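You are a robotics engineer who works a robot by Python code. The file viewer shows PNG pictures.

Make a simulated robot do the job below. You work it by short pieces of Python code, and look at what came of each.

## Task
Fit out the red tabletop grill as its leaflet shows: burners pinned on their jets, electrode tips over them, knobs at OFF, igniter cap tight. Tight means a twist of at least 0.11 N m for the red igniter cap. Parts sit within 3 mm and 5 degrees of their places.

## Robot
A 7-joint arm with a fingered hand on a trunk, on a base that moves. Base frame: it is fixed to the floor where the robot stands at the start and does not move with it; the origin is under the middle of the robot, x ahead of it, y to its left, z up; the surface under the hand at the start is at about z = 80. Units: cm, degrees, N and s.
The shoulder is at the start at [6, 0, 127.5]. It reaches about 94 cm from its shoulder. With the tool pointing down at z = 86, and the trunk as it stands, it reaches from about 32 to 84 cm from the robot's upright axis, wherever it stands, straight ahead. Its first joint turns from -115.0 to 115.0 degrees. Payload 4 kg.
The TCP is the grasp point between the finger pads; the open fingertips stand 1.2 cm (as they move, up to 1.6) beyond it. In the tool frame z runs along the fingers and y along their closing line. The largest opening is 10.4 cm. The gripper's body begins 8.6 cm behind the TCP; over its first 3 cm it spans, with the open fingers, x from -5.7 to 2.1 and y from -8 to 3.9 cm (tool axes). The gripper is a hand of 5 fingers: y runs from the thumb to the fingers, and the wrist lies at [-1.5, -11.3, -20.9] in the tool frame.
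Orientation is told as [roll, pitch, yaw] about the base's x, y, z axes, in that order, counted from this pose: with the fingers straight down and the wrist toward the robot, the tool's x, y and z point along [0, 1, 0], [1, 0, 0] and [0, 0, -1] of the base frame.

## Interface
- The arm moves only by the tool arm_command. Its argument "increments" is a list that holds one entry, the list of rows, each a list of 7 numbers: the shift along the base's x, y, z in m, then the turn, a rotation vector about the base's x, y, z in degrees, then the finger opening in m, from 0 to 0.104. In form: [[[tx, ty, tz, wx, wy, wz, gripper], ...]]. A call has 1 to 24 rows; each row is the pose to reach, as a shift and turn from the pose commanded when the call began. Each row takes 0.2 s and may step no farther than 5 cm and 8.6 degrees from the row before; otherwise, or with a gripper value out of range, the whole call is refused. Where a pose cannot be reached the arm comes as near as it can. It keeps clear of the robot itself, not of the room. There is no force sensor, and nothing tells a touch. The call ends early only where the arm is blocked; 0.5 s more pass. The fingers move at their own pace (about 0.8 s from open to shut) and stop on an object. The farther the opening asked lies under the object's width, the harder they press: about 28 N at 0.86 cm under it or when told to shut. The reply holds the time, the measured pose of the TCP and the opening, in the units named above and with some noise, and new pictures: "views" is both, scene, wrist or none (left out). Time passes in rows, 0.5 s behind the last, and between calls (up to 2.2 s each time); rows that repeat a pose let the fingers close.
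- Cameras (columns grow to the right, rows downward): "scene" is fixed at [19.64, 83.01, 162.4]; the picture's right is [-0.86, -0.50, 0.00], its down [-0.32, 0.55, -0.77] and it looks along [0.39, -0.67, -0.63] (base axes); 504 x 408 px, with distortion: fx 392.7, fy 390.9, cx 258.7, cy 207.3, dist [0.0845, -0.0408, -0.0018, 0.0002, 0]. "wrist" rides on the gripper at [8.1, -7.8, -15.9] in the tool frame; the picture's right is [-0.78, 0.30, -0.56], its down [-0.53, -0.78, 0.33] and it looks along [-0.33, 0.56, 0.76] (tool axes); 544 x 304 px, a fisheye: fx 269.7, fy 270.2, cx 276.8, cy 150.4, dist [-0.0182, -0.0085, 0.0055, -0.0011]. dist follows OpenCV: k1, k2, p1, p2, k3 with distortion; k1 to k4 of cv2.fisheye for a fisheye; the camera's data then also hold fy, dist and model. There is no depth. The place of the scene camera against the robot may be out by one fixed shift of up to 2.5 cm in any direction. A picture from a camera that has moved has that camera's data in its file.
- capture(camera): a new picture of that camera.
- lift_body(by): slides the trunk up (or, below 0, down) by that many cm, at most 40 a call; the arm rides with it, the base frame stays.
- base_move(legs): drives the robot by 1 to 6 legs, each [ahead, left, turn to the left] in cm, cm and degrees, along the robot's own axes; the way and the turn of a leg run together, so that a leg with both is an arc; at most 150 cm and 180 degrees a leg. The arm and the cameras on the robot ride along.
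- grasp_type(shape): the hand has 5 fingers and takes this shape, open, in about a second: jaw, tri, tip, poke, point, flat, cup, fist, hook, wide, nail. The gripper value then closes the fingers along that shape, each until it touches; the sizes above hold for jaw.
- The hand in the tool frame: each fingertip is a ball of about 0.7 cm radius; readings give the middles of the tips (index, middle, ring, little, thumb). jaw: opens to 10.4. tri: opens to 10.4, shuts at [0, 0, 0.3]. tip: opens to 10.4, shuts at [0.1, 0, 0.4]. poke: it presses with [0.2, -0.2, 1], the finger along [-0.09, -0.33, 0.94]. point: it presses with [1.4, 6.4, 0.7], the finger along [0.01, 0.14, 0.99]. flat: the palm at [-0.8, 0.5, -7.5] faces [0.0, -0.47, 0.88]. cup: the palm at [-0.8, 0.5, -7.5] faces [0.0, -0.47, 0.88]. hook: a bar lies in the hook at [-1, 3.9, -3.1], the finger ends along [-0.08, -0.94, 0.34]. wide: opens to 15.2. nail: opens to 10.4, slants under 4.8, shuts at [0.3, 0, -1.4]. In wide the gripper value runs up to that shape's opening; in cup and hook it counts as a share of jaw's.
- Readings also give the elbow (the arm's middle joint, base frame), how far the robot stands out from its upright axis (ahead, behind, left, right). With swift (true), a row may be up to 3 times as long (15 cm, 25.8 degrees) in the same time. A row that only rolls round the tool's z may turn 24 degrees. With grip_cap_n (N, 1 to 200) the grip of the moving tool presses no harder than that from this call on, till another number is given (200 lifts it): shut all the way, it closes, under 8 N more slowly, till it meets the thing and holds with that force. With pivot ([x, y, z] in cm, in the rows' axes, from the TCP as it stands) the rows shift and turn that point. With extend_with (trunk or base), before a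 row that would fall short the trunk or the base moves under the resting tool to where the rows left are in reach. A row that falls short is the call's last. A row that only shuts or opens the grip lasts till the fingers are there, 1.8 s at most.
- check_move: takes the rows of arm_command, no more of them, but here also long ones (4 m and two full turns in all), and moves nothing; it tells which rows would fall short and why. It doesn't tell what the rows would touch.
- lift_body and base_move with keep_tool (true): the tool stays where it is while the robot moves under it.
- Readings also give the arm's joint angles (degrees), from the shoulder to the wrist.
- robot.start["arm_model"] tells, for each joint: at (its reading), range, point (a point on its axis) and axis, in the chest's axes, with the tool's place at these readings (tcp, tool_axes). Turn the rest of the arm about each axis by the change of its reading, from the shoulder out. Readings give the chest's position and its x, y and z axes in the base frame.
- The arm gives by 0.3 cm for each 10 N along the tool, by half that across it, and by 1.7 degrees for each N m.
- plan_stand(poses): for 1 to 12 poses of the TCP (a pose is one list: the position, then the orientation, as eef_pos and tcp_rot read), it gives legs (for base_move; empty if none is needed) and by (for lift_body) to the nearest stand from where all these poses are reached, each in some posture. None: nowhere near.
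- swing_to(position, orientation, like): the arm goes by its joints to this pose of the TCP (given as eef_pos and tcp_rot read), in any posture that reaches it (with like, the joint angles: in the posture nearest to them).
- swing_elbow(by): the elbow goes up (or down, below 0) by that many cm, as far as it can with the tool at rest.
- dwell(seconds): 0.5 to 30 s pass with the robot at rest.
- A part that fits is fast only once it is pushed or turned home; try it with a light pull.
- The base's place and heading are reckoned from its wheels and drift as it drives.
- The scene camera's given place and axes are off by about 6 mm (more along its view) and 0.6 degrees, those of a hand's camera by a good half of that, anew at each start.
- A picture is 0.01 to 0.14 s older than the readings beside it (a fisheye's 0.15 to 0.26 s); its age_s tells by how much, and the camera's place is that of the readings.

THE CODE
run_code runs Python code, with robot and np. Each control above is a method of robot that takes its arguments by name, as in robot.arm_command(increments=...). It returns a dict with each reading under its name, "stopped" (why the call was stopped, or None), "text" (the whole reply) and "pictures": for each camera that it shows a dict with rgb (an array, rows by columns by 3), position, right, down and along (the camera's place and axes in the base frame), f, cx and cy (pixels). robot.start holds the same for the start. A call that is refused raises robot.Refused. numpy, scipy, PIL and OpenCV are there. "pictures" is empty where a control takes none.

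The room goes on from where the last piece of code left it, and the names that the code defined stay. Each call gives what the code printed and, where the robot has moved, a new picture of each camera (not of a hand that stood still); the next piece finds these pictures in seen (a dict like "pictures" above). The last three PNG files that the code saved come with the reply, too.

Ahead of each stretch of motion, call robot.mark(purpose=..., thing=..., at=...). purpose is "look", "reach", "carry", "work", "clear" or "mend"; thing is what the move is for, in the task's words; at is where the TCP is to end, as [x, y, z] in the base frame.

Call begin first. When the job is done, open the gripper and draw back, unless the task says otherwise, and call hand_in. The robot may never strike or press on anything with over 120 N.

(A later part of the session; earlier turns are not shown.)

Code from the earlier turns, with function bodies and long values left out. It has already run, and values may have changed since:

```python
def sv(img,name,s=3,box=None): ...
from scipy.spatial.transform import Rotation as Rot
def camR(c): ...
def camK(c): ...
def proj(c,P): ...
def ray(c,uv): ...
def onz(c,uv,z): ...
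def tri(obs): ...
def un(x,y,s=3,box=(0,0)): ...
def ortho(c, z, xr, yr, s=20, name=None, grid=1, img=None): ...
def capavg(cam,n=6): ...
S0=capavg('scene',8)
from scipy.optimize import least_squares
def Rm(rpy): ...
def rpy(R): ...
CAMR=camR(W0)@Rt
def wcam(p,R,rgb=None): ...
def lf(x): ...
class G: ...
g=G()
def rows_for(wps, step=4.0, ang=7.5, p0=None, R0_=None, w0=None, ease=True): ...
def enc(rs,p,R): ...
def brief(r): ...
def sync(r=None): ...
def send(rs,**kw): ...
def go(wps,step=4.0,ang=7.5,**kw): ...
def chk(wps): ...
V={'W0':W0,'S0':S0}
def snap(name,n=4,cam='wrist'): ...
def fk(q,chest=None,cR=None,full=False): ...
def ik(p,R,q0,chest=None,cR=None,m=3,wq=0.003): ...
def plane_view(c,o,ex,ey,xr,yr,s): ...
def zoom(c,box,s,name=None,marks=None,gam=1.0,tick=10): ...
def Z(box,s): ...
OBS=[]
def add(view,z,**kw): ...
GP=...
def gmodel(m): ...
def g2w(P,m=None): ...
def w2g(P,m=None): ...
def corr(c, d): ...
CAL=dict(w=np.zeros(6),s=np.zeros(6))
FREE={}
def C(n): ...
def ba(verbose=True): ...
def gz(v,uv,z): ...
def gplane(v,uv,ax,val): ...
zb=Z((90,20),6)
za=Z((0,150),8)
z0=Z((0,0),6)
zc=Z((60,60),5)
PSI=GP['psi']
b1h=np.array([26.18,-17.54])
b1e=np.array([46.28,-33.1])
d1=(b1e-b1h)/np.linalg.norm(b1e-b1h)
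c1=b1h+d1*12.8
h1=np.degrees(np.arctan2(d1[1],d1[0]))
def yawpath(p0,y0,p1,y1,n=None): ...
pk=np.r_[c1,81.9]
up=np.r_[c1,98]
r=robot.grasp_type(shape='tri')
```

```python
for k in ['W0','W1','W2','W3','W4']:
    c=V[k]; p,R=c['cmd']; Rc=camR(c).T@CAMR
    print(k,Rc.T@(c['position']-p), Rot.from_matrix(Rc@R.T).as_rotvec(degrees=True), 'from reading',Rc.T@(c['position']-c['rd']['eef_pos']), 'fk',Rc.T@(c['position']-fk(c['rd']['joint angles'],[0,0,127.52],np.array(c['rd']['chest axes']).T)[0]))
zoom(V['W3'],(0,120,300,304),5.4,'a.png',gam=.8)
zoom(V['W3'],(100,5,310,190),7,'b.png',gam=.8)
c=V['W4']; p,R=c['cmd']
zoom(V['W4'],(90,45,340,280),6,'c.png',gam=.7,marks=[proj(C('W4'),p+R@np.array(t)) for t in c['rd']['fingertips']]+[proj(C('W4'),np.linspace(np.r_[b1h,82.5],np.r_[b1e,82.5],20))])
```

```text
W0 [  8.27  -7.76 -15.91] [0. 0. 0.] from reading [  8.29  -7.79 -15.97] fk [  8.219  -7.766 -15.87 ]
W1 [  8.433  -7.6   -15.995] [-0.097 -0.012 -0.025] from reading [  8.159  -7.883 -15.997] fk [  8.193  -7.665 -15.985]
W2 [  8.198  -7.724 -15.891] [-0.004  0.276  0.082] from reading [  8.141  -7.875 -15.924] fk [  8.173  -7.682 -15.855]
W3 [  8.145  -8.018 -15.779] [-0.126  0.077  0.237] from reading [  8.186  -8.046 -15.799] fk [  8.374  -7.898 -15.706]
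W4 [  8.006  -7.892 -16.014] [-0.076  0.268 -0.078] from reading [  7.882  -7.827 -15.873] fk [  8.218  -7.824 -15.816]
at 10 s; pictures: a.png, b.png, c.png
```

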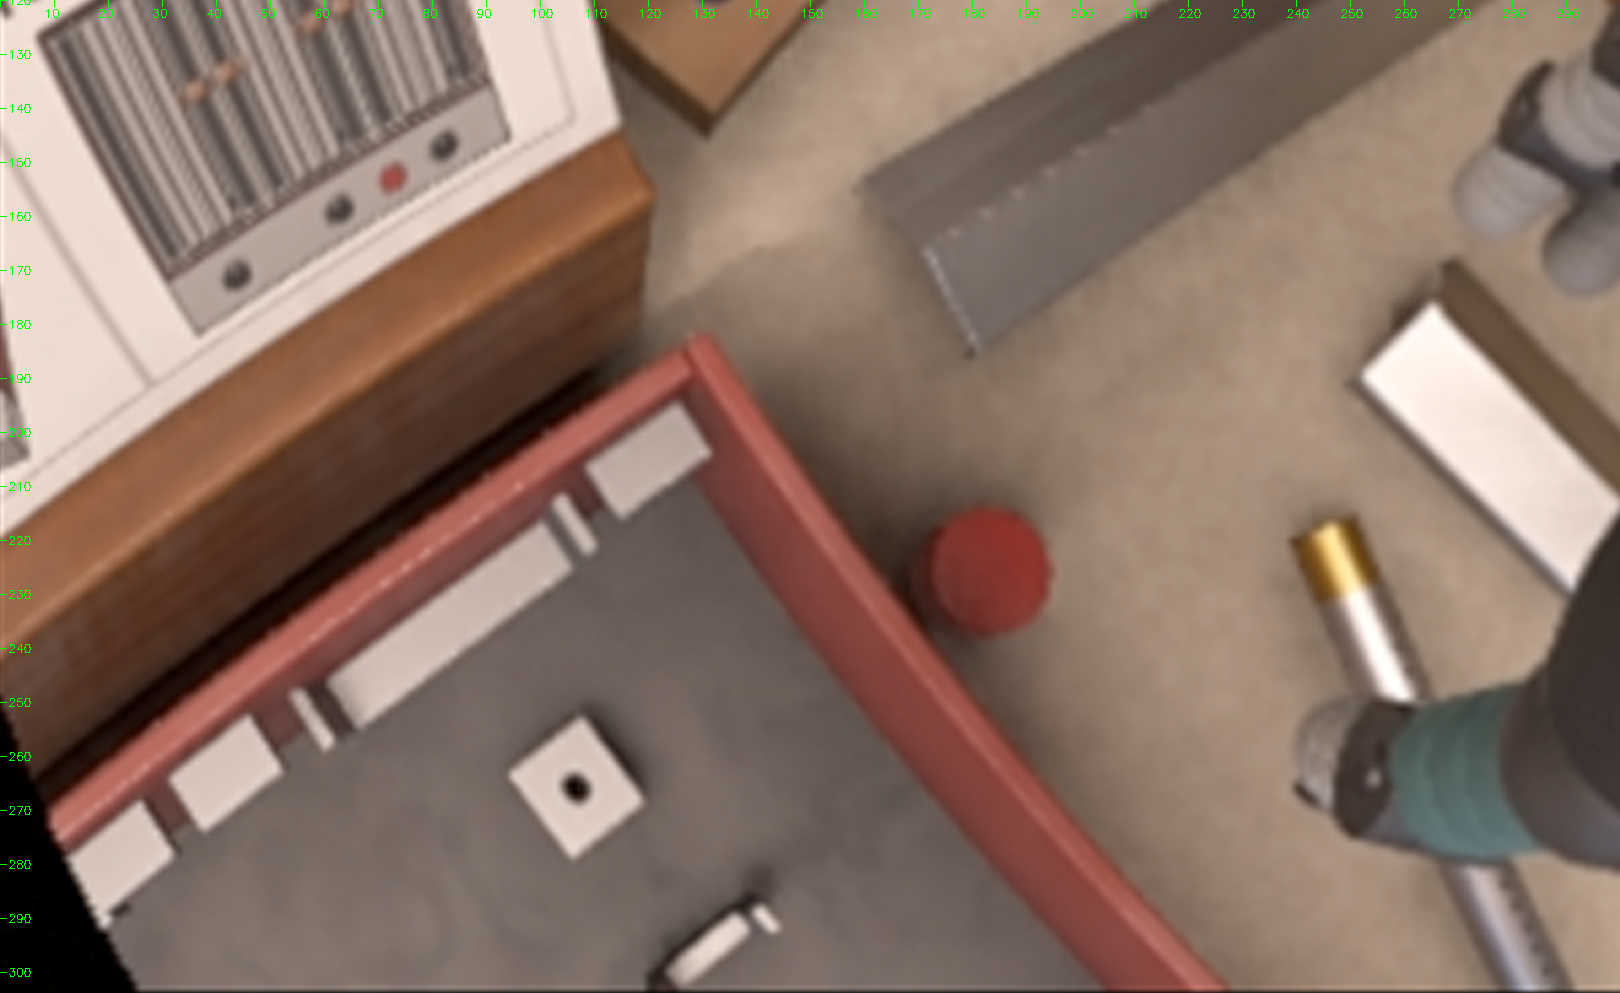

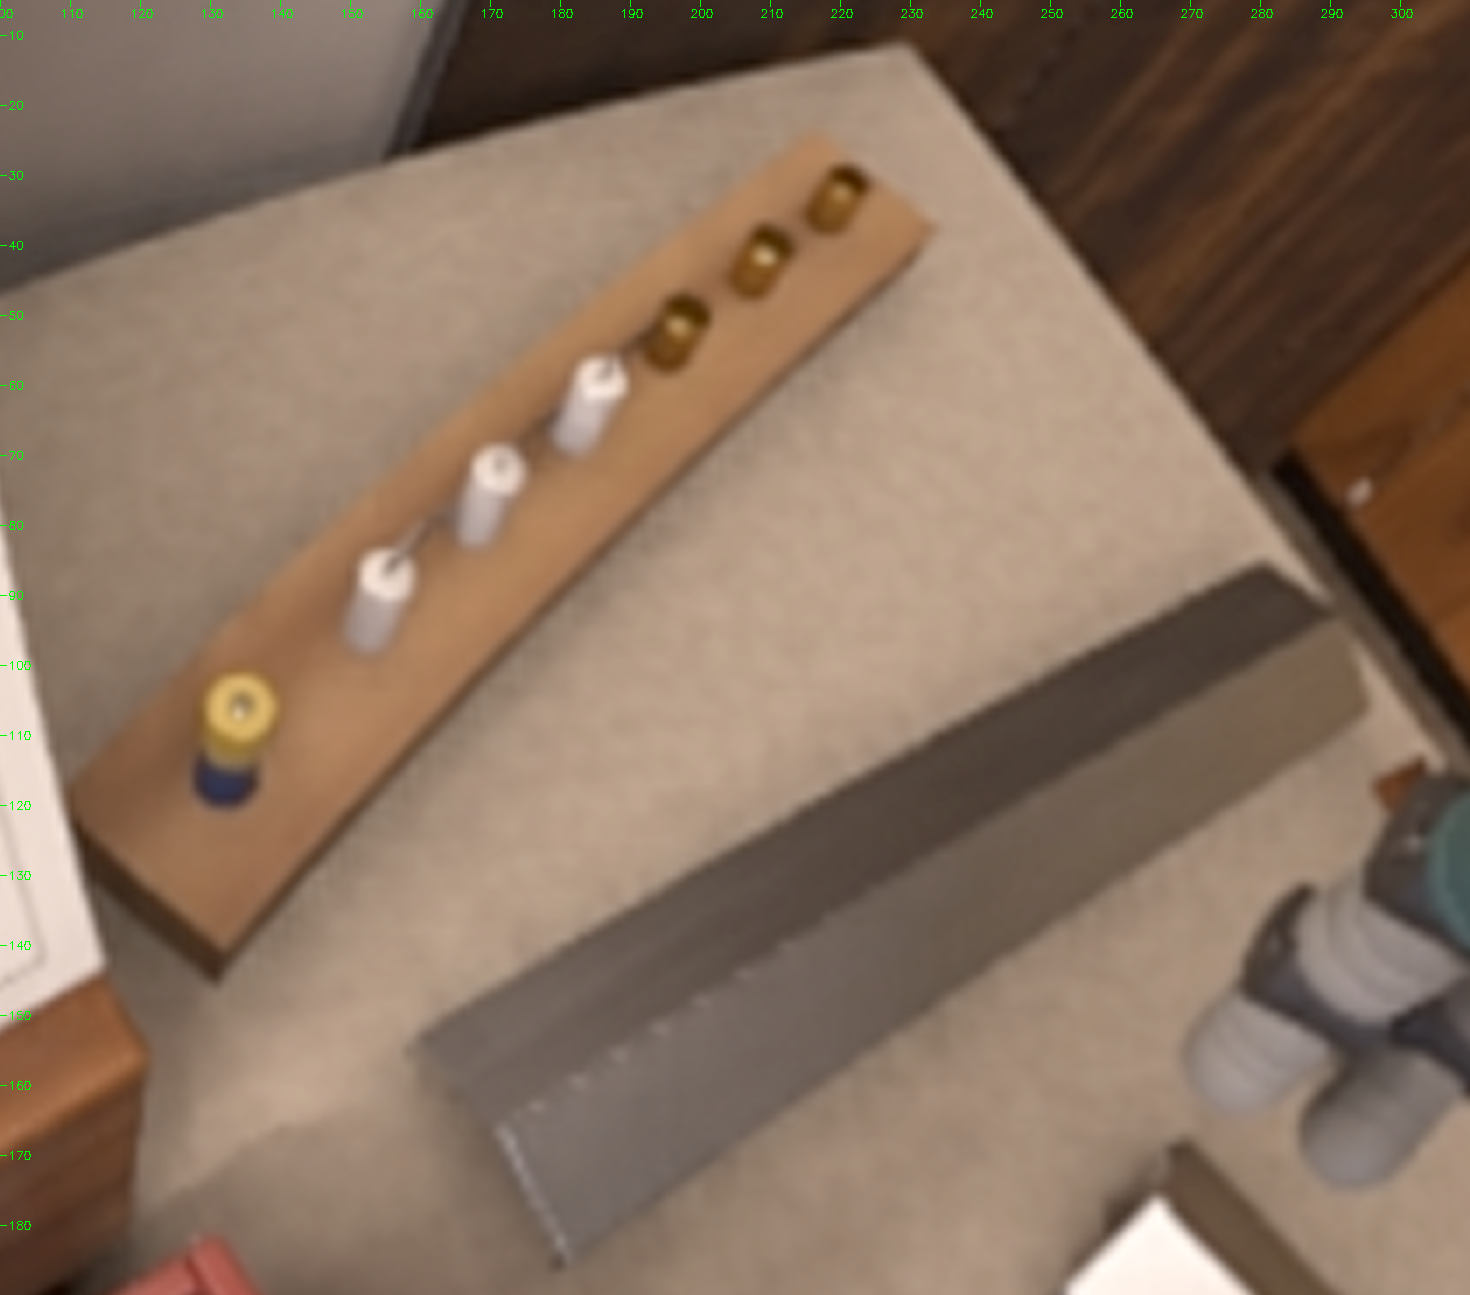

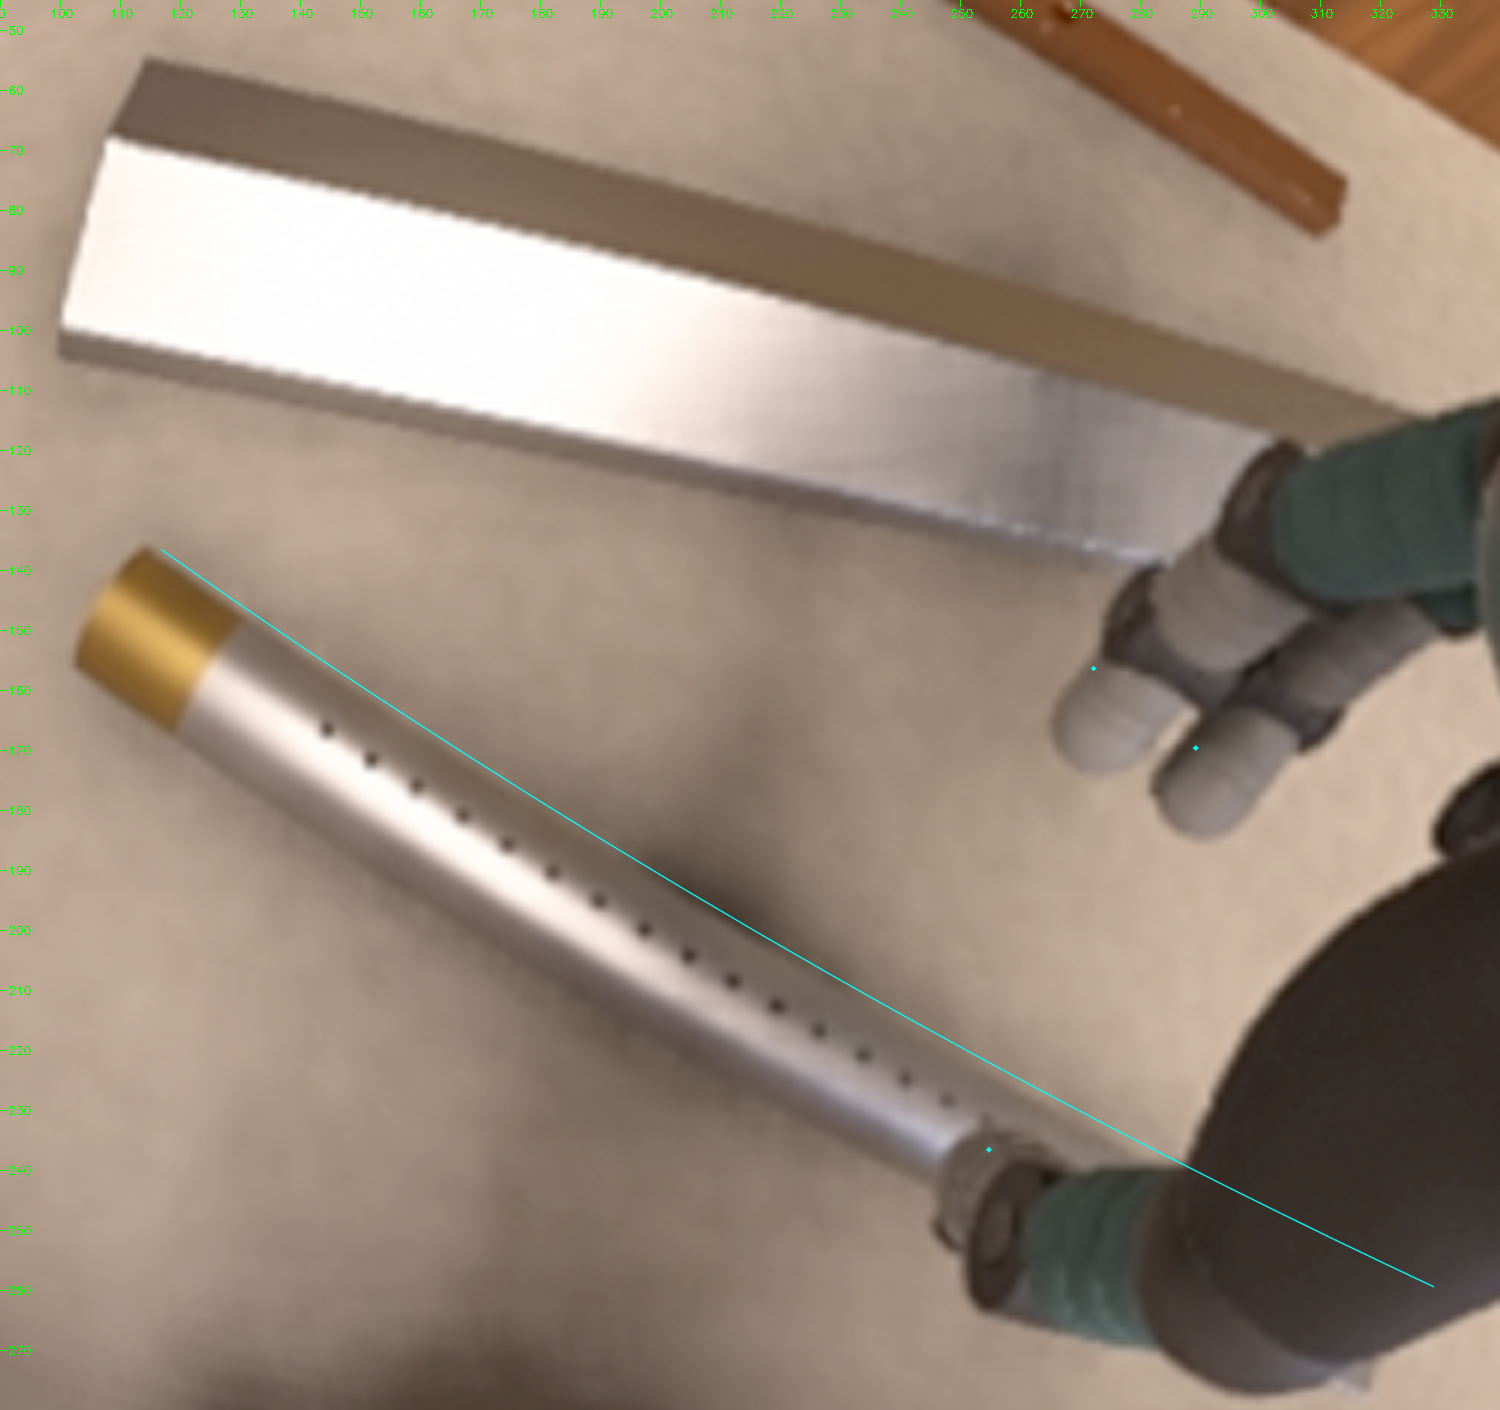

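```python
CAMP=np.array([8.13,-7.84,-15.91])
add('W3',Z((0,120),5.4),padR=(576,788,.15),rRr=(765,918),rimBR=(706,331,.7),lfBR=(621,128,.7),tAr=(1434,301,.4),tAf=(1451,258,.6),tAn=(1358,377,.4),cap=(991,571,.4),tBr=(925,252,.6),tBn=(978,352,.7))
add('W3',Z((100,5),7),bat=(240,707),e1=(386,574),e2=(499,468),e3=(602,378),p1=(686,315),p2=(770,245),p3=(845,184),hNR=(218,952,.7),hFR=(936,228,.5),tabC=(908,42,.5),tBr2=(1338,615,.5),tBn2=(1370,708,.6))
add('W4',Z((90,45),6),tAr=(107,136,.4),tAf=(147,58,.6),tAn=(61,326,.4),bh1=(327,729,.2),bh7=(599,901,.2),bh13=(863,1055,.2)); add('W4',un,cap=(78,672,.5))
add('W0',Z((60,60),5),tAr=(1035,657,.4),tAn=(963,611,.4),tAf=(1072,711,.6),cap=(800,273,.4),bat=(1143,125),e1=(1216,205,.4),e2=(1280,262,.4),tBr=(992,263,.5),tBn=(930,310,.7),hNR=(1030,157,.7))
add('W0',Z((70,155),9),bh1=(1279,212),bh7=(1053,302),bh13=(811,402),b1hole=(172,668,.2))
add('S0',lambda x,y:un(x,y,7,(280,110)),tabC=(342,88,.5),hFR=(372,147,.6),tAr=(560,408,.6),tBr2=(628,228,.6),tBn2=(668,268,.6),e3=(228,200,.6),e2=(193,232,.6),p3=(318,125,.6),p2=(288,152,.6),p1=(256,181,.6))
TIPS=[(V['W4']['rd']['fingertips'][0],Z((90,45),6)(1103,722)),(V['W4']['rd']['fingertips'][1],Z((90,45),6)(1204,788)),(V['W3']['rd']['fingertips'][0],Z((100,5),7)(1238,1060)),(V['W3']['rd']['fingertips'][1],Z((100,5),7)(1352,1138))]
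VSD=[.06]*3+[.08]*3; VC={}
def ba(verbose=True,tipsd=1.0):
    keys=list(GP); gm=gmodel(GP)
    fr=sorted({o[1] for o in OBS if o[1] not in gm}); fr=[f for f in fr if sum(o[1]==f for o in OBS)>1]
    for f in fr: FREE[f]=tri([(C(o[0]),o[2]) for o in OBS if o[1]==f])[0]
    views=sorted({o[0] for o in OBS}); wv=[v for v in views if v[0]=='W']
    x0=np.r_[[GP[k] for k in keys],CAL['w'],CAL['s'],np.zeros(6*len(wv)),np.ravel([FREE[f] for f in fr])]; n=len(keys)
    use={v:[o for o in OBS if o[0]==v and(o[1] in gm or o[1] in fr)] for v in views}
    T=wcam(np.zeros(3),np.eye(3))
    def f(x,raw=False):
        m=dict(zip(keys,x[:n])); gg=gmodel(m); P=dict(zip(gg,g2w(list(gg.values()),m)))
        P.update({k:x[n+12+6*len(wv)+3*i:][:3] for i,k in enumerate(fr)})
        res=[];rw=[]
        for v in views:
            if v[0]=='W': c=corr(corr(V[v],x[n:n+6]),x[n+12+6*wv.index(v):][:6])
            else: c=corr(V[v],x[n+6:n+12])
            e=proj(c,np.array([P[o[1]] for o in use[v]]))-np.array([o[2] for o in use[v]])
            res.append((e/np.array([o[3] for o in use[v]])[:,None]).ravel())
            if raw: rw+= [(v,o[1],a.round(1)) for o,a in zip(use[v],e)]
        e=proj(corr(T,x[n:n+6]),np.array([t[0] for t in TIPS]))-np.array([t[1] for t in TIPS]); res.append(e.ravel()/tipsd)
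        if raw: return rw+[('T','tip',a.round(1)) for a in e]
        res+=[x[n:n+6]/[.3,.3,.3,.35,.35,.35],x[n+6:n+12]/[1.5,1.5,1.5,.5,.5,.5],x[n+12:n+12+6*len(wv)]/np.tile(VSD,len(wv)),(x[:n]-x0[:n])/20]
        return np.concatenate(res)
    r=least_squares(f,x0,loss='soft_l1',f_scale=2,max_nfev=30)
    sd=np.sqrt(np.diag(np.linalg.inv(r.jac.T@r.jac)))
    GP.update(dict(zip(keys,r.x[:n]))); CAL['w']=r.x[n:n+6]; CAL['s']=r.x[n+6:n+12]
    for i,k in enumerate(fr): FREE[k]=r.x[n+12+6*len(wv)+3*i:][:3]
    for i,v in enumerate(wv): VC[v]=r.x[n+12+6*i:][:6]
    if verbose:
        print(' '.join('%s=%.2f(%.2f)'%(k,GP[k],s) for k,s in zip(keys,sd)))
        print('wrist',CAL['w'].round(2),sd[n:n+6].round(2),'scene',CAL['s'].round(2),sd[n+6:n+12].round(2),'rms',np.sqrt(np.mean(r.fun**2)))
        print({v:VC[v].round(2).tolist() for v in wv})
        print({k:FREE[k].round(2).tolist() for k in fr}); print([a for a in f(r.x,True) if np.abs(a[2]).max()>.9])
def C(n):
    c=V[n] if isinstance(n,str) else n
    c=corr(c,CAL['s'] if c['model']=='radial' else CAL['w'])
    return corr(c,VC[n]) if isinstance(n,str) and n in VC else c
ba(tipsd=50); ba(tipsd=1)
```

```text
x=56.81(0.11) y=0.75(0.10) psi=-21.89(0.15) s=13.96(0.05) padu=10.76(0.07) padz=83.81(0.27) socku=-11.92(0.06) sockv=-3.63(0.03) sockz=84.13(0.28) ru=6.11(0.06) fu=-9.62(0.06) pw=1.65(0.01) pz=85.43(0.26) pegu=1.58(0.07) pegv=7.01(0.05) pegz=87.48(0.27) a=16.10(0.07) b=21.47(0.08) rimz=92.42(0.25) ai=15.67(0.39) bi=20.98(0.30) flz=82.62(0.56) stemu=-20.60(0.10) stemz=88.80(0.27) tubeu=-20.65(0.09) tubev=-7.00(0.08) tubez=90.94(0.27) panu=-24.33(0.15) panz=87.46(0.30)
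wrist [ 0.02 -0.04 -0.07  0.5  -0.09  0.08] [0.15 0.1  0.14 0.12 0.12 0.12] scene [ 1.66 -0.09 -0.92  0.07 -0.01 -0.12] [0.37 0.4  0.4  0.16 0.16 0.14] rms 0.5765609943539239
{'W0': [-0.0, -0.01, -0.06, -0.03, 0.04, 0.08], 'W1': [-0.0, -0.01, 0.05, 0.03, -0.02, 0.03], 'W2': [-0.07, 0.05, 0.01, -0.03, -0.1, -0.06], 'W3': [0.15, -0.03, 0.03, 0.01, 0.14, 0.0], 'W4': [-0.02, 0.01, -0.03, 0.03, -0.05, -0.05]}
{'b1hole': [26.57, -17.31, 80.45], 'bat': [70.17, -35.58, 85.31], 'bh1': [43.87, -30.75, 82.04], 'bh13': [36.26, -24.83, 81.91], 'bh7': [40.09, -27.8, 82.03], 'cap': [55.21, -26.63, 82.55], 'e1': [70.0, -40.66, 84.43], 'e2': [69.85, -44.79, 84.35], 'e3': [69.46, -48.11, 85.16], 'grBR': [95.71, 16.87, 83.69], 'grFL': [76.34, 43.99, 83.42], 'grFR': [69.47, 32.06, 83.41], 'hFR': [66.54, -63.62, 82.13], 'hNR': [67.95, -32.59, 81.77], 'lfBL': [83.95, 11.09, 91.34], 'lfBR': [67.46, -27.57, 91.54], 'lfTL': [97.5, 5.22, 117.85], 'lfTR': [81.38, -33.54, 117.83], 'p1': [69.26, -51.9, 84.64], 'p2': [69.08, -55.71, 84.73], 'p3': [68.95, -59.65, 84.66], 'tAf': [46.63, -43.68, 80.91], 'tAn': [47.87, -38.07, 80.93], 'tAr': [47.22, -40.95, 82.25], 'tBn': [58.2, -31.83, 81.28], 'tBn2': [47.05, -60.1, 81.19], 'tBr': [60.92, -32.88, 82.57], 'tBr2': [49.83, -60.61, 82.78], 'tabC': [72.3, -73.01, 80.36]}
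[('W0', 'rimFR', array([-1.2, -0.1])), ('W0', 'panBR', array([ 1. , -0.5])), ('W1', 'lfBL', array([ 0.6, -1.1])), ('W2', 'lfBL', array([0.1, 2. ])), ('W2', 'lfBR', array([-1.1, -0.1])), ('T', 'tip', array([ 1.2, -3.8])), ('T', 'tip', array([ 1.5, -1.6])), ('T', 'tip', array([ 3.2, -3.3])), ('T', 'tip', array([ 2.9, -3.7]))]
x=56.81(0.10) y=0.69(0.09) psi=-21.86(0.15) s=13.94(0.04) padu=10.74(0.06) padz=84.17(0.14) socku=-11.91(0.06) sockv=-3.62(0.03) sockz=84.49(0.14) ru=6.09(0.06) fu=-9.61(0.06) pw=1.65(0.01) pz=85.80(0.13) pegu=1.57(0.07) pegv=7.00(0.04) pegz=87.84(0.16) a=16.08(0.06) b=21.44(0.07) rimz=92.78(0.13) ai=15.65(0.39) bi=20.96(0.30) flz=82.97(0.52) stemu=-20.57(0.09) stemz=89.17(0.15) tubeu=-20.63(0.08) tubev=-6.98(0.08) tubez=91.31(0.15) panu=-24.30(0.14) panz=87.83(0.20)
wrist [ 0.2  -0.24 -0.28  0.49 -0.1   0.03] [0.06 0.06 0.1  0.12 0.12 0.12] scene [ 1.73 -0.4  -0.89  0.07 -0.02 -0.14] [0.37 0.34 0.37 0.16 0.16 0.14] rms 0.6085507940516764
{'W0': [0.03, 0.02, -0.05, -0.05, 0.06, 0.08], 'W1': [0.01, 0.01, 0.06, 0.01, -0.0, 0.04], 'W2': [-0.09, 0.03, 0.02, -0.0, -0.12, -0.06], 'W3': [0.15, 0.0, 0.02, -0.02, 0.15, -0.0], 'W4': [-0.03, 0.04, -0.06, 0.01, -0.06, -0.05]}
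{'b1hole': [26.62, -17.35, 80.83], 'bat': [70.17, -35.58, 85.68], 'bh1': [43.9, -30.77, 82.44], 'bh13': [36.3, -24.87, 82.31], 'bh7': [40.12, -27.83, 82.43], 'cap': [55.22, -26.65, 82.92], 'e1': [70.0, -40.65, 84.81], 'e2': [69.85, -44.77, 84.72], 'e3': [69.47, -48.1, 85.51], 'grBR': [95.62, 16.8, 84.05], 'grFL': [76.28, 43.86, 83.78], 'grFR': [69.43, 31.95, 83.78], 'hFR': [66.55, -63.56, 82.49], 'hNR': [67.94, -32.6, 82.14], 'lfBL': [83.85, 11.05, 91.72], 'lfBR': [67.44, -27.59, 91.89], 'lfTL': [97.36, 5.23, 118.18], 'lfTR': [81.26, -33.43, 118.17], 'p1': [69.27, -51.88, 84.99], 'p2': [69.09, -55.68, 85.08], 'p3': [68.96, -59.61, 85.01], 'tAf': [46.66, -43.68, 81.29], 'tAn': [47.89, -38.08, 81.32], 'tAr': [47.24, -40.95, 82.63], 'tBn': [58.21, -31.84, 81.66], 'tBn2': [47.09, -60.07, 81.56], 'tBr': [60.93, -32.89, 82.95], 'tBr2': [49.87, -60.59, 83.14], 'tabC': [72.3, -72.9, 80.74]}
[('S0', 'lfBR', array([ 0.1, -1. ])), ('W0', 'rimFR', array([-1.2, -0. ])), ('W0', 'panBR', array([ 1. , -0.5])), ('W1', 'lfBL', array([ 0.5, -1.1])), ('W2', 'lfBL', array([0.1, 1.6])), ('W2', 'lfBR', array([-1.4, -0.5])), ('T', 'tip', array([-1. , -1.4])), ('T', 'tip', array([ 0.6, -1.4]))]
at 10 s; pictures: none, as the robot has not moved
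```

```python
c1=np.array([36.73,-25.2]); y1=-37.8-90
robot.mark(purpose='reach',thing='first burner',at=[36.73,-25.2,81.6])
go([(np.r_[c1,83.5],(0,0,y1),4.2,3),(np.r_[c1,81.6],None,4,1)],views='wrist')
go([(None,None,0)],grip_cap_n=20); print(g.last['fingertips']); snap('W5')
robot.mark(purpose='carry',thing='first burner',at=list(g2w([0,-14,85.5])))
go([(np.r_[c1,84],None,0,1.2),(np.r_[c1,88],None,0,3)]); print(g.last['fingertips']); snap('W6'); snap('S6',cam='scene')
zoom(V['W5'],(20,20,340,290),4,'a.png',gam=.8); zoom(V['W6'],(20,20,340,290),4,'b.png',gam=.8)
```

```text
t 10.8 pos [36.55, -25.27, 81.49] rot [-0.2, -0.1, -127.8] w 4.01 | cmd [ 36.73 -25.2   81.6 ] [   0.     0.  -127.8] | q [63.5, 93.5, 47.8, 95.8, -108.7, 85.0, 168.8] 
t 12.5 pos [36.58, -25.25, 81.45] rot [-0.2, -0.1, -127.7] w 2.02 | cmd [ 36.73 -25.2   81.6 ] [   0.     0.  -127.8] | q [63.5, 93.6, 47.8, 95.8, -108.8, 85.0, 168.8] 
[[0.84, 1.47, 0.3], [-0.91, 1.42, 0.29], [-2.48, -0.72, -5.78], [-3.64, -0.82, -6.36], [0.01, -1.51, 0.19]]
t 13.9 pos [36.88, -25.14, 87.87] rot [-0.2, -0.1, -127.7] w 1.81 | cmd [ 36.73 -25.2   88.  ] [   0.     0.  -127.8] | q [66.2, 86.5, 53.2, 102.5, -104.2, 89.5, 167.5] 
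[[0.78, 1.49, 0.44], [-1.03, 1.58, 0.29], [-2.47, -0.47, -6.65], [-3.67, -0.56, -7.0], [0.01, -1.51, 0.19]]
at 14 s; pictures: scene, wrist, a.png, b.png
```

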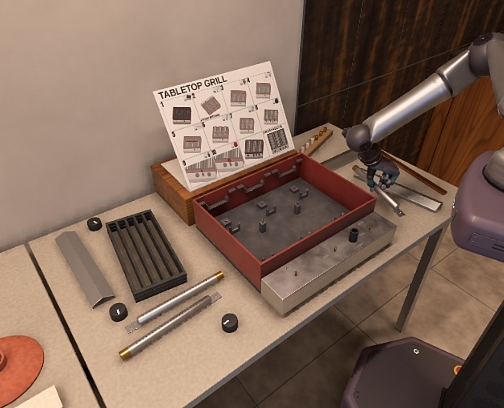

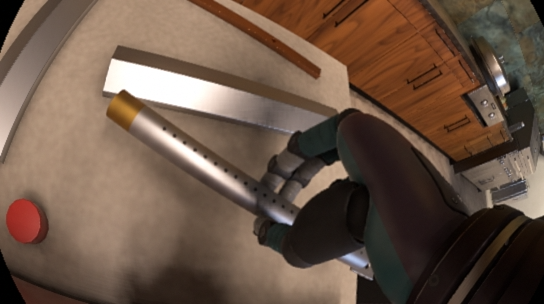

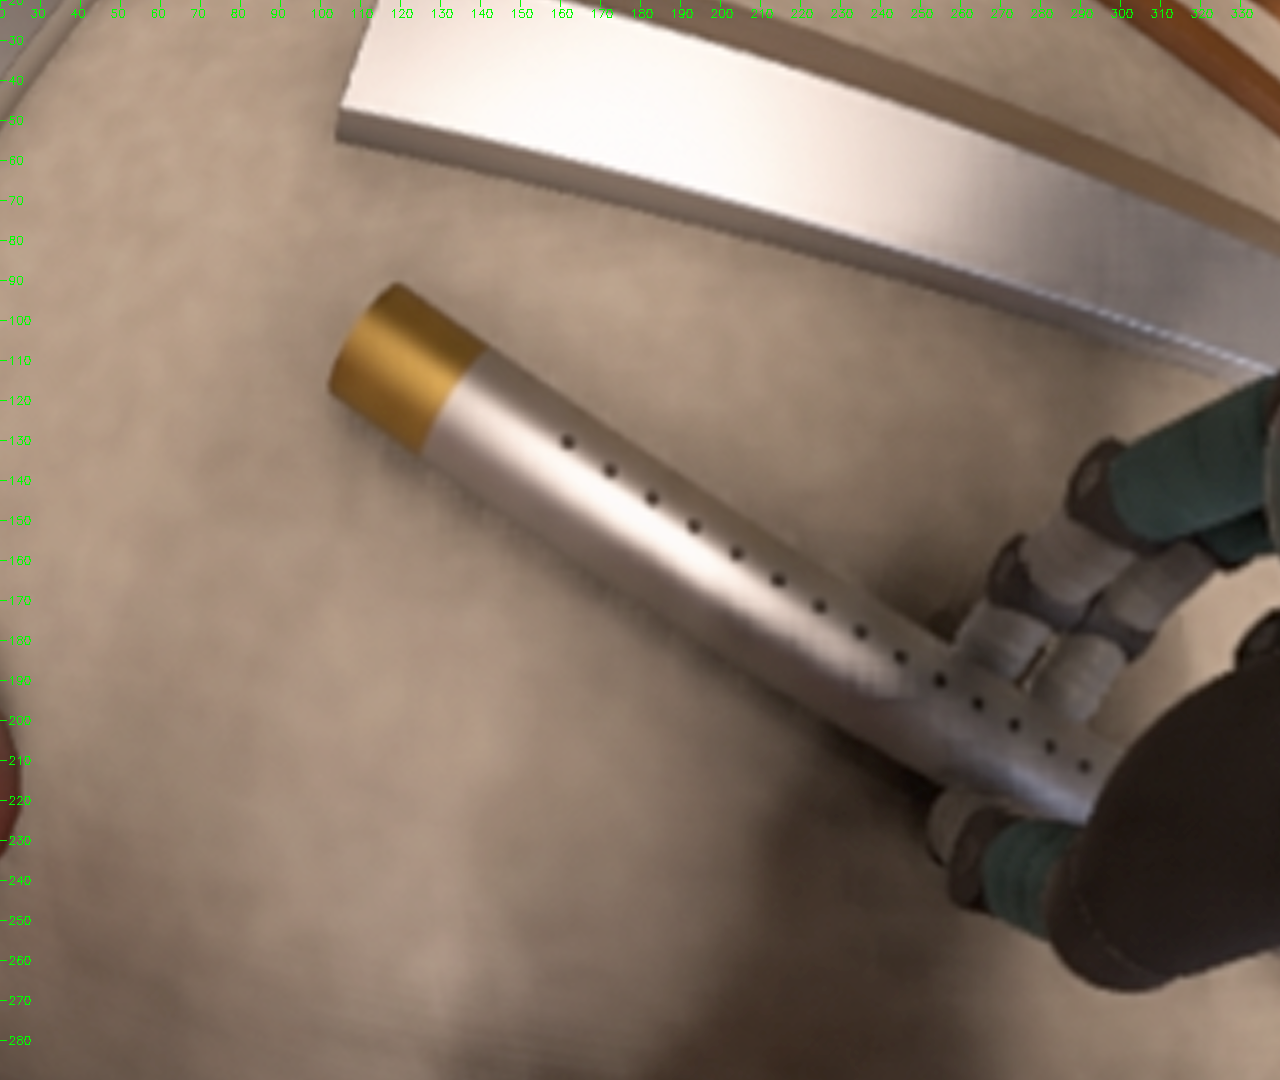

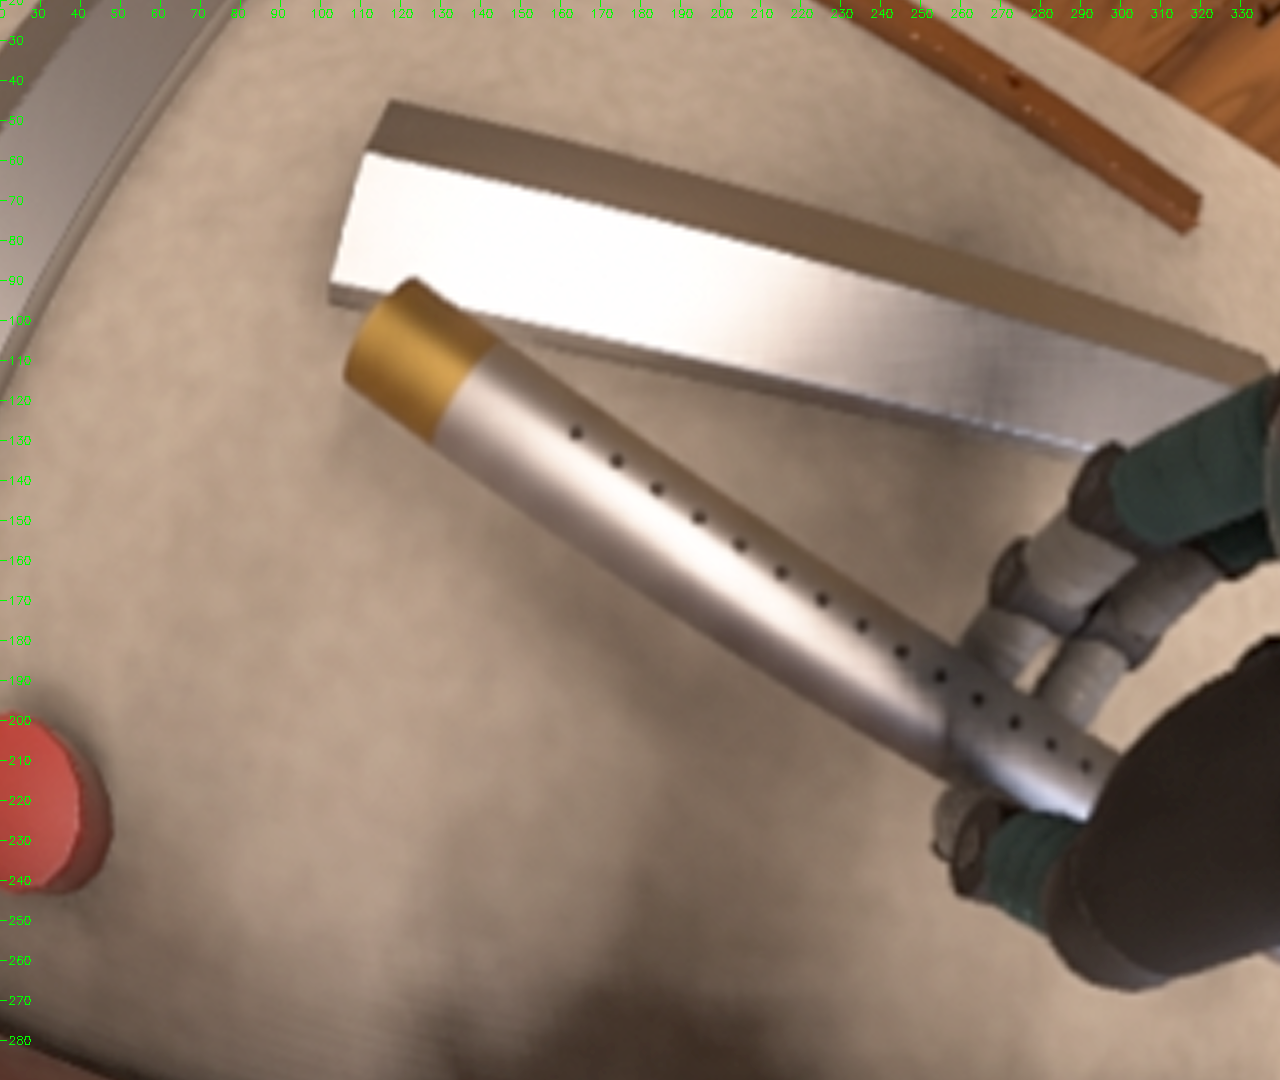

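```python
from scipy import ndimage as ndi
def gray(c): return (c['rgb'] if isinstance(c,dict) else c).astype(float).mean(2)
def blob(c,uv,sig=1.3,rad=3,dark=True):
    G_=gray(c); L=ndi.gaussian_laplace(G_,sig)*(1 if dark else -1)
    x,y=int(round(uv[0])),int(round(uv[1]))
    if x<rad+2 or y<rad+2 or x>G_.shape[1]-rad-3 or y>G_.shape[0]-rad-3: return None,0
    sub=L[y-rad:y+rad+1,x-rad:x+rad+1]; j,i=np.unravel_index(sub.argmax(),sub.shape); x+=i-rad; y+=j-rad
    dx=.5*(L[y,x-1]-L[y,x+1])/(L[y,x-1]-2*L[y,x]+L[y,x+1]); dy=.5*(L[y-1,x]-L[y+1,x])/(L[y-1,x]-2*L[y,x]+L[y+1,x])
    return np.array([x+dx,y+dy]),L[y,x]*sig*sig
def TC(n=None):
    T=corr(wcam(np.zeros(3),np.eye(3)),CAL['w']); T['rgb']=V[n]['rgb'] if n else None; return T
def tool(n):
    c=V[n]; c=corr(c,VC[n]) if n in VC else c
    R=camR(c).T@CAMR; return c['position']-R@CAMP,R
def fitholes(n,p0,d0,N=14,pitch=.8,rad=3):
    T=TC(n); x=np.r_[p0,d0[1]/abs(d0[0]),d0[2]/abs(d0[0])]; sg=np.sign(d0[0])
    def pts(x):
        d=np.array([sg,x[3],x[4]]); d/=np.linalg.norm(d); return x[:3]+np.arange(N)[:,None]*pitch*d,d
    for it in range(3):
        uv=proj(T,pts(x)[0]); B=[blob(V[n],a,1.1,rad if it==0 else 2) for a in uv]; ok=[i for i,b in enumerate(B) if b[1]>3]; ob=np.array([B[i][0] for i in ok])
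        r=least_squares(lambda x:(proj(T,pts(x)[0][ok])-ob).ravel(),x,loss='soft_l1',f_scale=.2); x=r.x
    P,d=pts(x); print(n,'holes',len(ok),'first',P[0].round(2),'last',P[-1].round(2),'dir',d.round(4),'rms',np.sqrt(np.mean(r.fun**2)).round(2))
    return P,d,ob
for n,a in [('W5',(568,441)),('W6',(577,433))]:
    p0=onz(TC(n),Z((20,20),4)(*a),-.7); P,d,ob=fitholes(n,p0,[-1,0,0]); 
P4,d4,ob4=fitholes('W4',onz(TC('W4'),Z((90,45),6)(327,729),6.7),[-1,0,0])
for n in ['W4','W5','W6']: print(n,tool(n)[0],rpy(tool(n)[1]),V[n]['cmd'][0])
```

```text
W5 holes 14 first [ 9.29 -0.23 -1.04] last [-1.11 -0.21 -1.03] dir [-1.     0.002  0.001] rms 0.08
W6 holes 14 first [ 9.28  0.1  -0.82] last [-1.11 -0.21 -1.04] dir [-0.999 -0.029 -0.021] rms 0.1
W4 holes 14 first [ 9.42 -0.22  6.82] last [-0.98 -0.35  6.71] dir [-1.    -0.013 -0.01 ] rms 0.12
W4 [ 36.314 -25.224  89.108] [  -0.143   -0.178 -127.755] [ 36.302 -25.375  89.   ]
W5 [ 36.567 -25.096  81.579] [  -0.378   -0.252 -127.734] [ 36.73 -25.2   81.6 ]
W6 [ 36.71  -25.033  88.012] [  -0.358   -0.15  -127.65 ] [ 36.73 -25.2   88.  ]
at 14 s; pictures: none, as the robot has not moved
```

```python
def cyl_sil(c,a,b,r,n=12):
    a=np.array(a,float); b=np.array(b,float); d=(b-a)/np.linalg.norm(b-a); out=[]
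    for sg in(1,-1):
        L=[]
        for t in np.linspace(0,1,n):
            p=a+(b-a)*t; v=c['position']-p; v-=d*(v@d); D=np.linalg.norm(v); v/=D; s=np.cross(d,v)
            L.append(p+r*(v*r/D+sg*s*np.sqrt(1-(r/D)**2)))
        out.append(proj(c,np.array(L)))
    return out
def circ(c,p,d,r,n=40):
    d=np.array(d,float); d/=np.linalg.norm(d); e=np.cross(d,[0,1,0] if abs(d[1])<.9 else [1,0,0]); e/=np.linalg.norm(e); f=np.cross(d,e); t=np.linspace(0,2*np.pi,n)[:,None]
    return proj(c,np.array(p)+r*(e*np.cos(t)+f*np.sin(t)))
def cyl(c,a,b,r):
    d=np.array(b,float)-a; return cyl_sil(c,a,b,r)+[circ(c,a,d,r),circ(c,b,d,r)]
def edge_snap(img,P,N,rng=3):
    img=img.astype(float); ts=np.arange(-rng-1,rng+1.01,.25); out=[];st_=[]
    for p,nv in zip(P,N):
        q=p+ts[:,None]*nv; pr=np.stack([ndi.map_coordinates(img[...,k],[q[:,1],q[:,0]],order=1,mode='nearest') for k in range(3)],-1)
        gr=np.linalg.norm(ndi.gaussian_filter1d(pr,2.5,axis=0,order=1),axis=1)*4; gr[:4]=0; gr[-4:]=0; i=int(np.clip(gr.argmax(),1,len(ts)-2))
        den=gr[i-1]-2*gr[i]+gr[i+1]; o=.5*(gr[i-1]-gr[i+1])/den if den<0 else 0
        out.append(p+(ts[i]+o*.25)*nv); st_.append(gr[i])
    return np.array(out),np.array(st_)
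def nrm2(L):
    t=np.gradient(L,axis=0); t/=np.linalg.norm(t,axis=1)[:,None]; return np.stack([-t[:,1],t[:,0]],1)
T=TC('W6'); a=np.array([12.6,.3,.25]); b=np.array([2,0.05,0.03])
zoom(V['W6'],(90,70,320,240),6,'a.png',marks=cyl(T,a,b,1.0),gam=.8)
for n in ['W5','W6','W4']:
    T=TC(n); P,d,ob=fitholes(n,onz(T,{'W5':Z((20,20),4)(568,441),'W6':Z((20,20),4)(577,433),'W4':Z((90,45),6)(327,729)}[n],6.7 if n=='W4' else -.9),[-1,0,0])
    x=np.array([0,1.,1.])
    f=lambda x:cyl_sil(T,P[0]-d*3+[0,x[0],x[1]],P[8]+[0,x[0],x[1]],x[2],25)
    for it in range(3):
        L=f(x); N=[nrm2(l) for l in L]; E=[edge_snap(V[n]['rgb'],l,m,3 if it==0 else 2) for l,m in zip(L,N)]
        def res(x): return np.r_[np.concatenate([((l-e[0])*m).sum(1)*np.minimum(1,e[1]/10) for l,e,m in zip(f(x),E,N)]),30*(np.hypot(x[0],x[1])-x[2])]
        r=least_squares(res,x,loss='soft_l1',f_scale=.3); x=r.x
    print('axis offset, radius',x,'roll',np.degrees(np.arctan2(x[0],x[1])),np.sqrt(np.mean(r.fun**2)))
```

```text
W5 holes 14 first [ 9.29 -0.23 -1.04] last [-1.11 -0.21 -1.03] dir [-1.     0.002  0.001] rms 0.08
axis offset, radius [0.005 1.103 1.103] roll 0.24553433190234192 0.44493746269686807
W6 holes 14 first [ 9.28  0.1  -0.82] last [-1.11 -0.21 -1.04] dir [-0.999 -0.029 -0.021] rms 0.1
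axis offset, radius [-0.004  1.088  1.088] roll -0.2138012843334778 0.28443974805197203
W4 holes 14 first [ 9.42 -0.22  6.82] last [-0.98 -0.35  6.71] dir [-1.    -0.013 -0.01 ] rms 0.12
axis offset, radius [0.223 0.701 0.736] roll 17.667338212806797 0.12765677803529626
at 14 s; pictures: a.png
```

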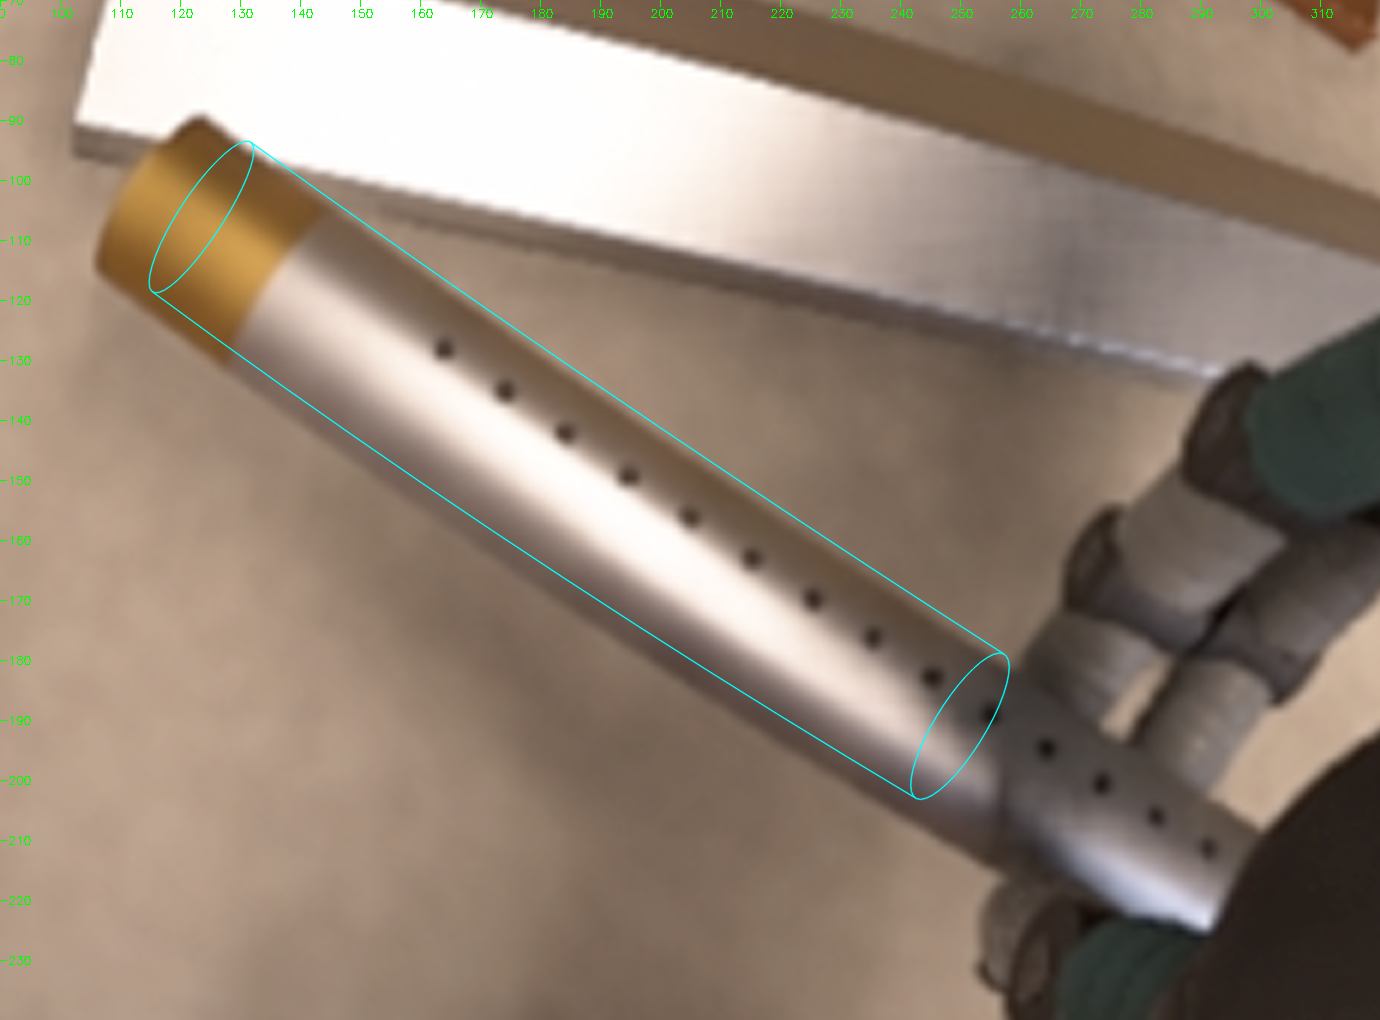

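```python
def frame(x,zhint):
    x=np.array(x,float); x/=np.linalg.norm(x); y=np.cross(zhint,x); y/=np.linalg.norm(y); return np.array([x,y,np.cross(x,y)]).T
def Rz(a): return Rot.from_euler('z',a,degrees=True).as_matrix()
def place(po,Ro,pw,Rw):
    R=Rw@Ro.T; return np.array(pw)-R@np.array(po),R
def burner_in_hand(n,a,sg=-1,N=14):
    T=TC(n); P,d,ob=fitholes(n,onz(T,a,-.95),[sg,0,0],N); Ro=frame(-d,[0,0,-1.]); return P[0]-Ro[:,2]*1.1,Ro   # axis point under first hole; x toward that end
po,Ro=burner_in_hand('W6',Z((20,20),4)(577,433)); po=po+Ro[:,0]*4.2
zoom(V['W6'],(90,70,200,160),8,'a.png',marks=cyl(TC('W6'),po,po-Ro[:,0]*2,1.1),gam=.8)
def bpose(u,v,z): return place(po,Ro,g2w([u,v,z]),Rz(GP['psi']+180))
ph,Rh=bpose(-13.4,-GP['s'],95); print(ph,rpy(Rh))
w=[(np.r_[c1,96],None,0)]+[(p,o,0) for p,o in yawpath(np.r_[c1,97],y1,ph+[0,0,3],50,5)]+[(ph,Rh,0)]
chk(w); go(w,ang=8); snap('W7'); snap('S7',cam='scene'); sv(V['W7']['rgb'],'b.png',3)
```

```text
W6 holes 14 first [ 9.28  0.1  -0.82] last [-1.11 -0.21 -1.04] dir [-0.999 -0.029 -0.021] rms 0.1
[ 51.741 -12.104  95.084] [ 1.218 -0.035 69.799]
would fall short: row 7 (row 7: joint 6, 7 at its end (1 is at the shoulder); short by 0.6 cm and 66.0 degrees; another posture of the arm reaches the last pose; with extend_with the robot looks for a place from which the rows are in reach)
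fingertips at the last pose, as now bent (base frame): [[51.6, -10.4, 94.7], [53.2, -11.0, 94.7], [54.1, -13.4, 101.6], [55.2, -14.0, 102.0], [51.2, -13.6, 94.8]]
t 17.5 pos [44.68, -18.31, 97.6] rot [-0.2, 0.2, -35.2] w 1.7 | cmd [ 44.54 -18.39  97.56] [  0.    0.  -35.3] | q [73.9, 66.6, 55.6, 124.6, -135.9, 51.9, 109.4] 
t 21.1 pos [51.78, -12.21, 95.08] rot [1.3, 0.1, 69.8] w 1.74 | cmd [ 51.74 -12.1   95.08] [ 1.2 -0.  69.8] | q [36.5, 60.0, 11.4, 87.3, -143.0, -47.6, 51.8]
at 21 s; pictures: scene, wrist, a.png, b.png
```

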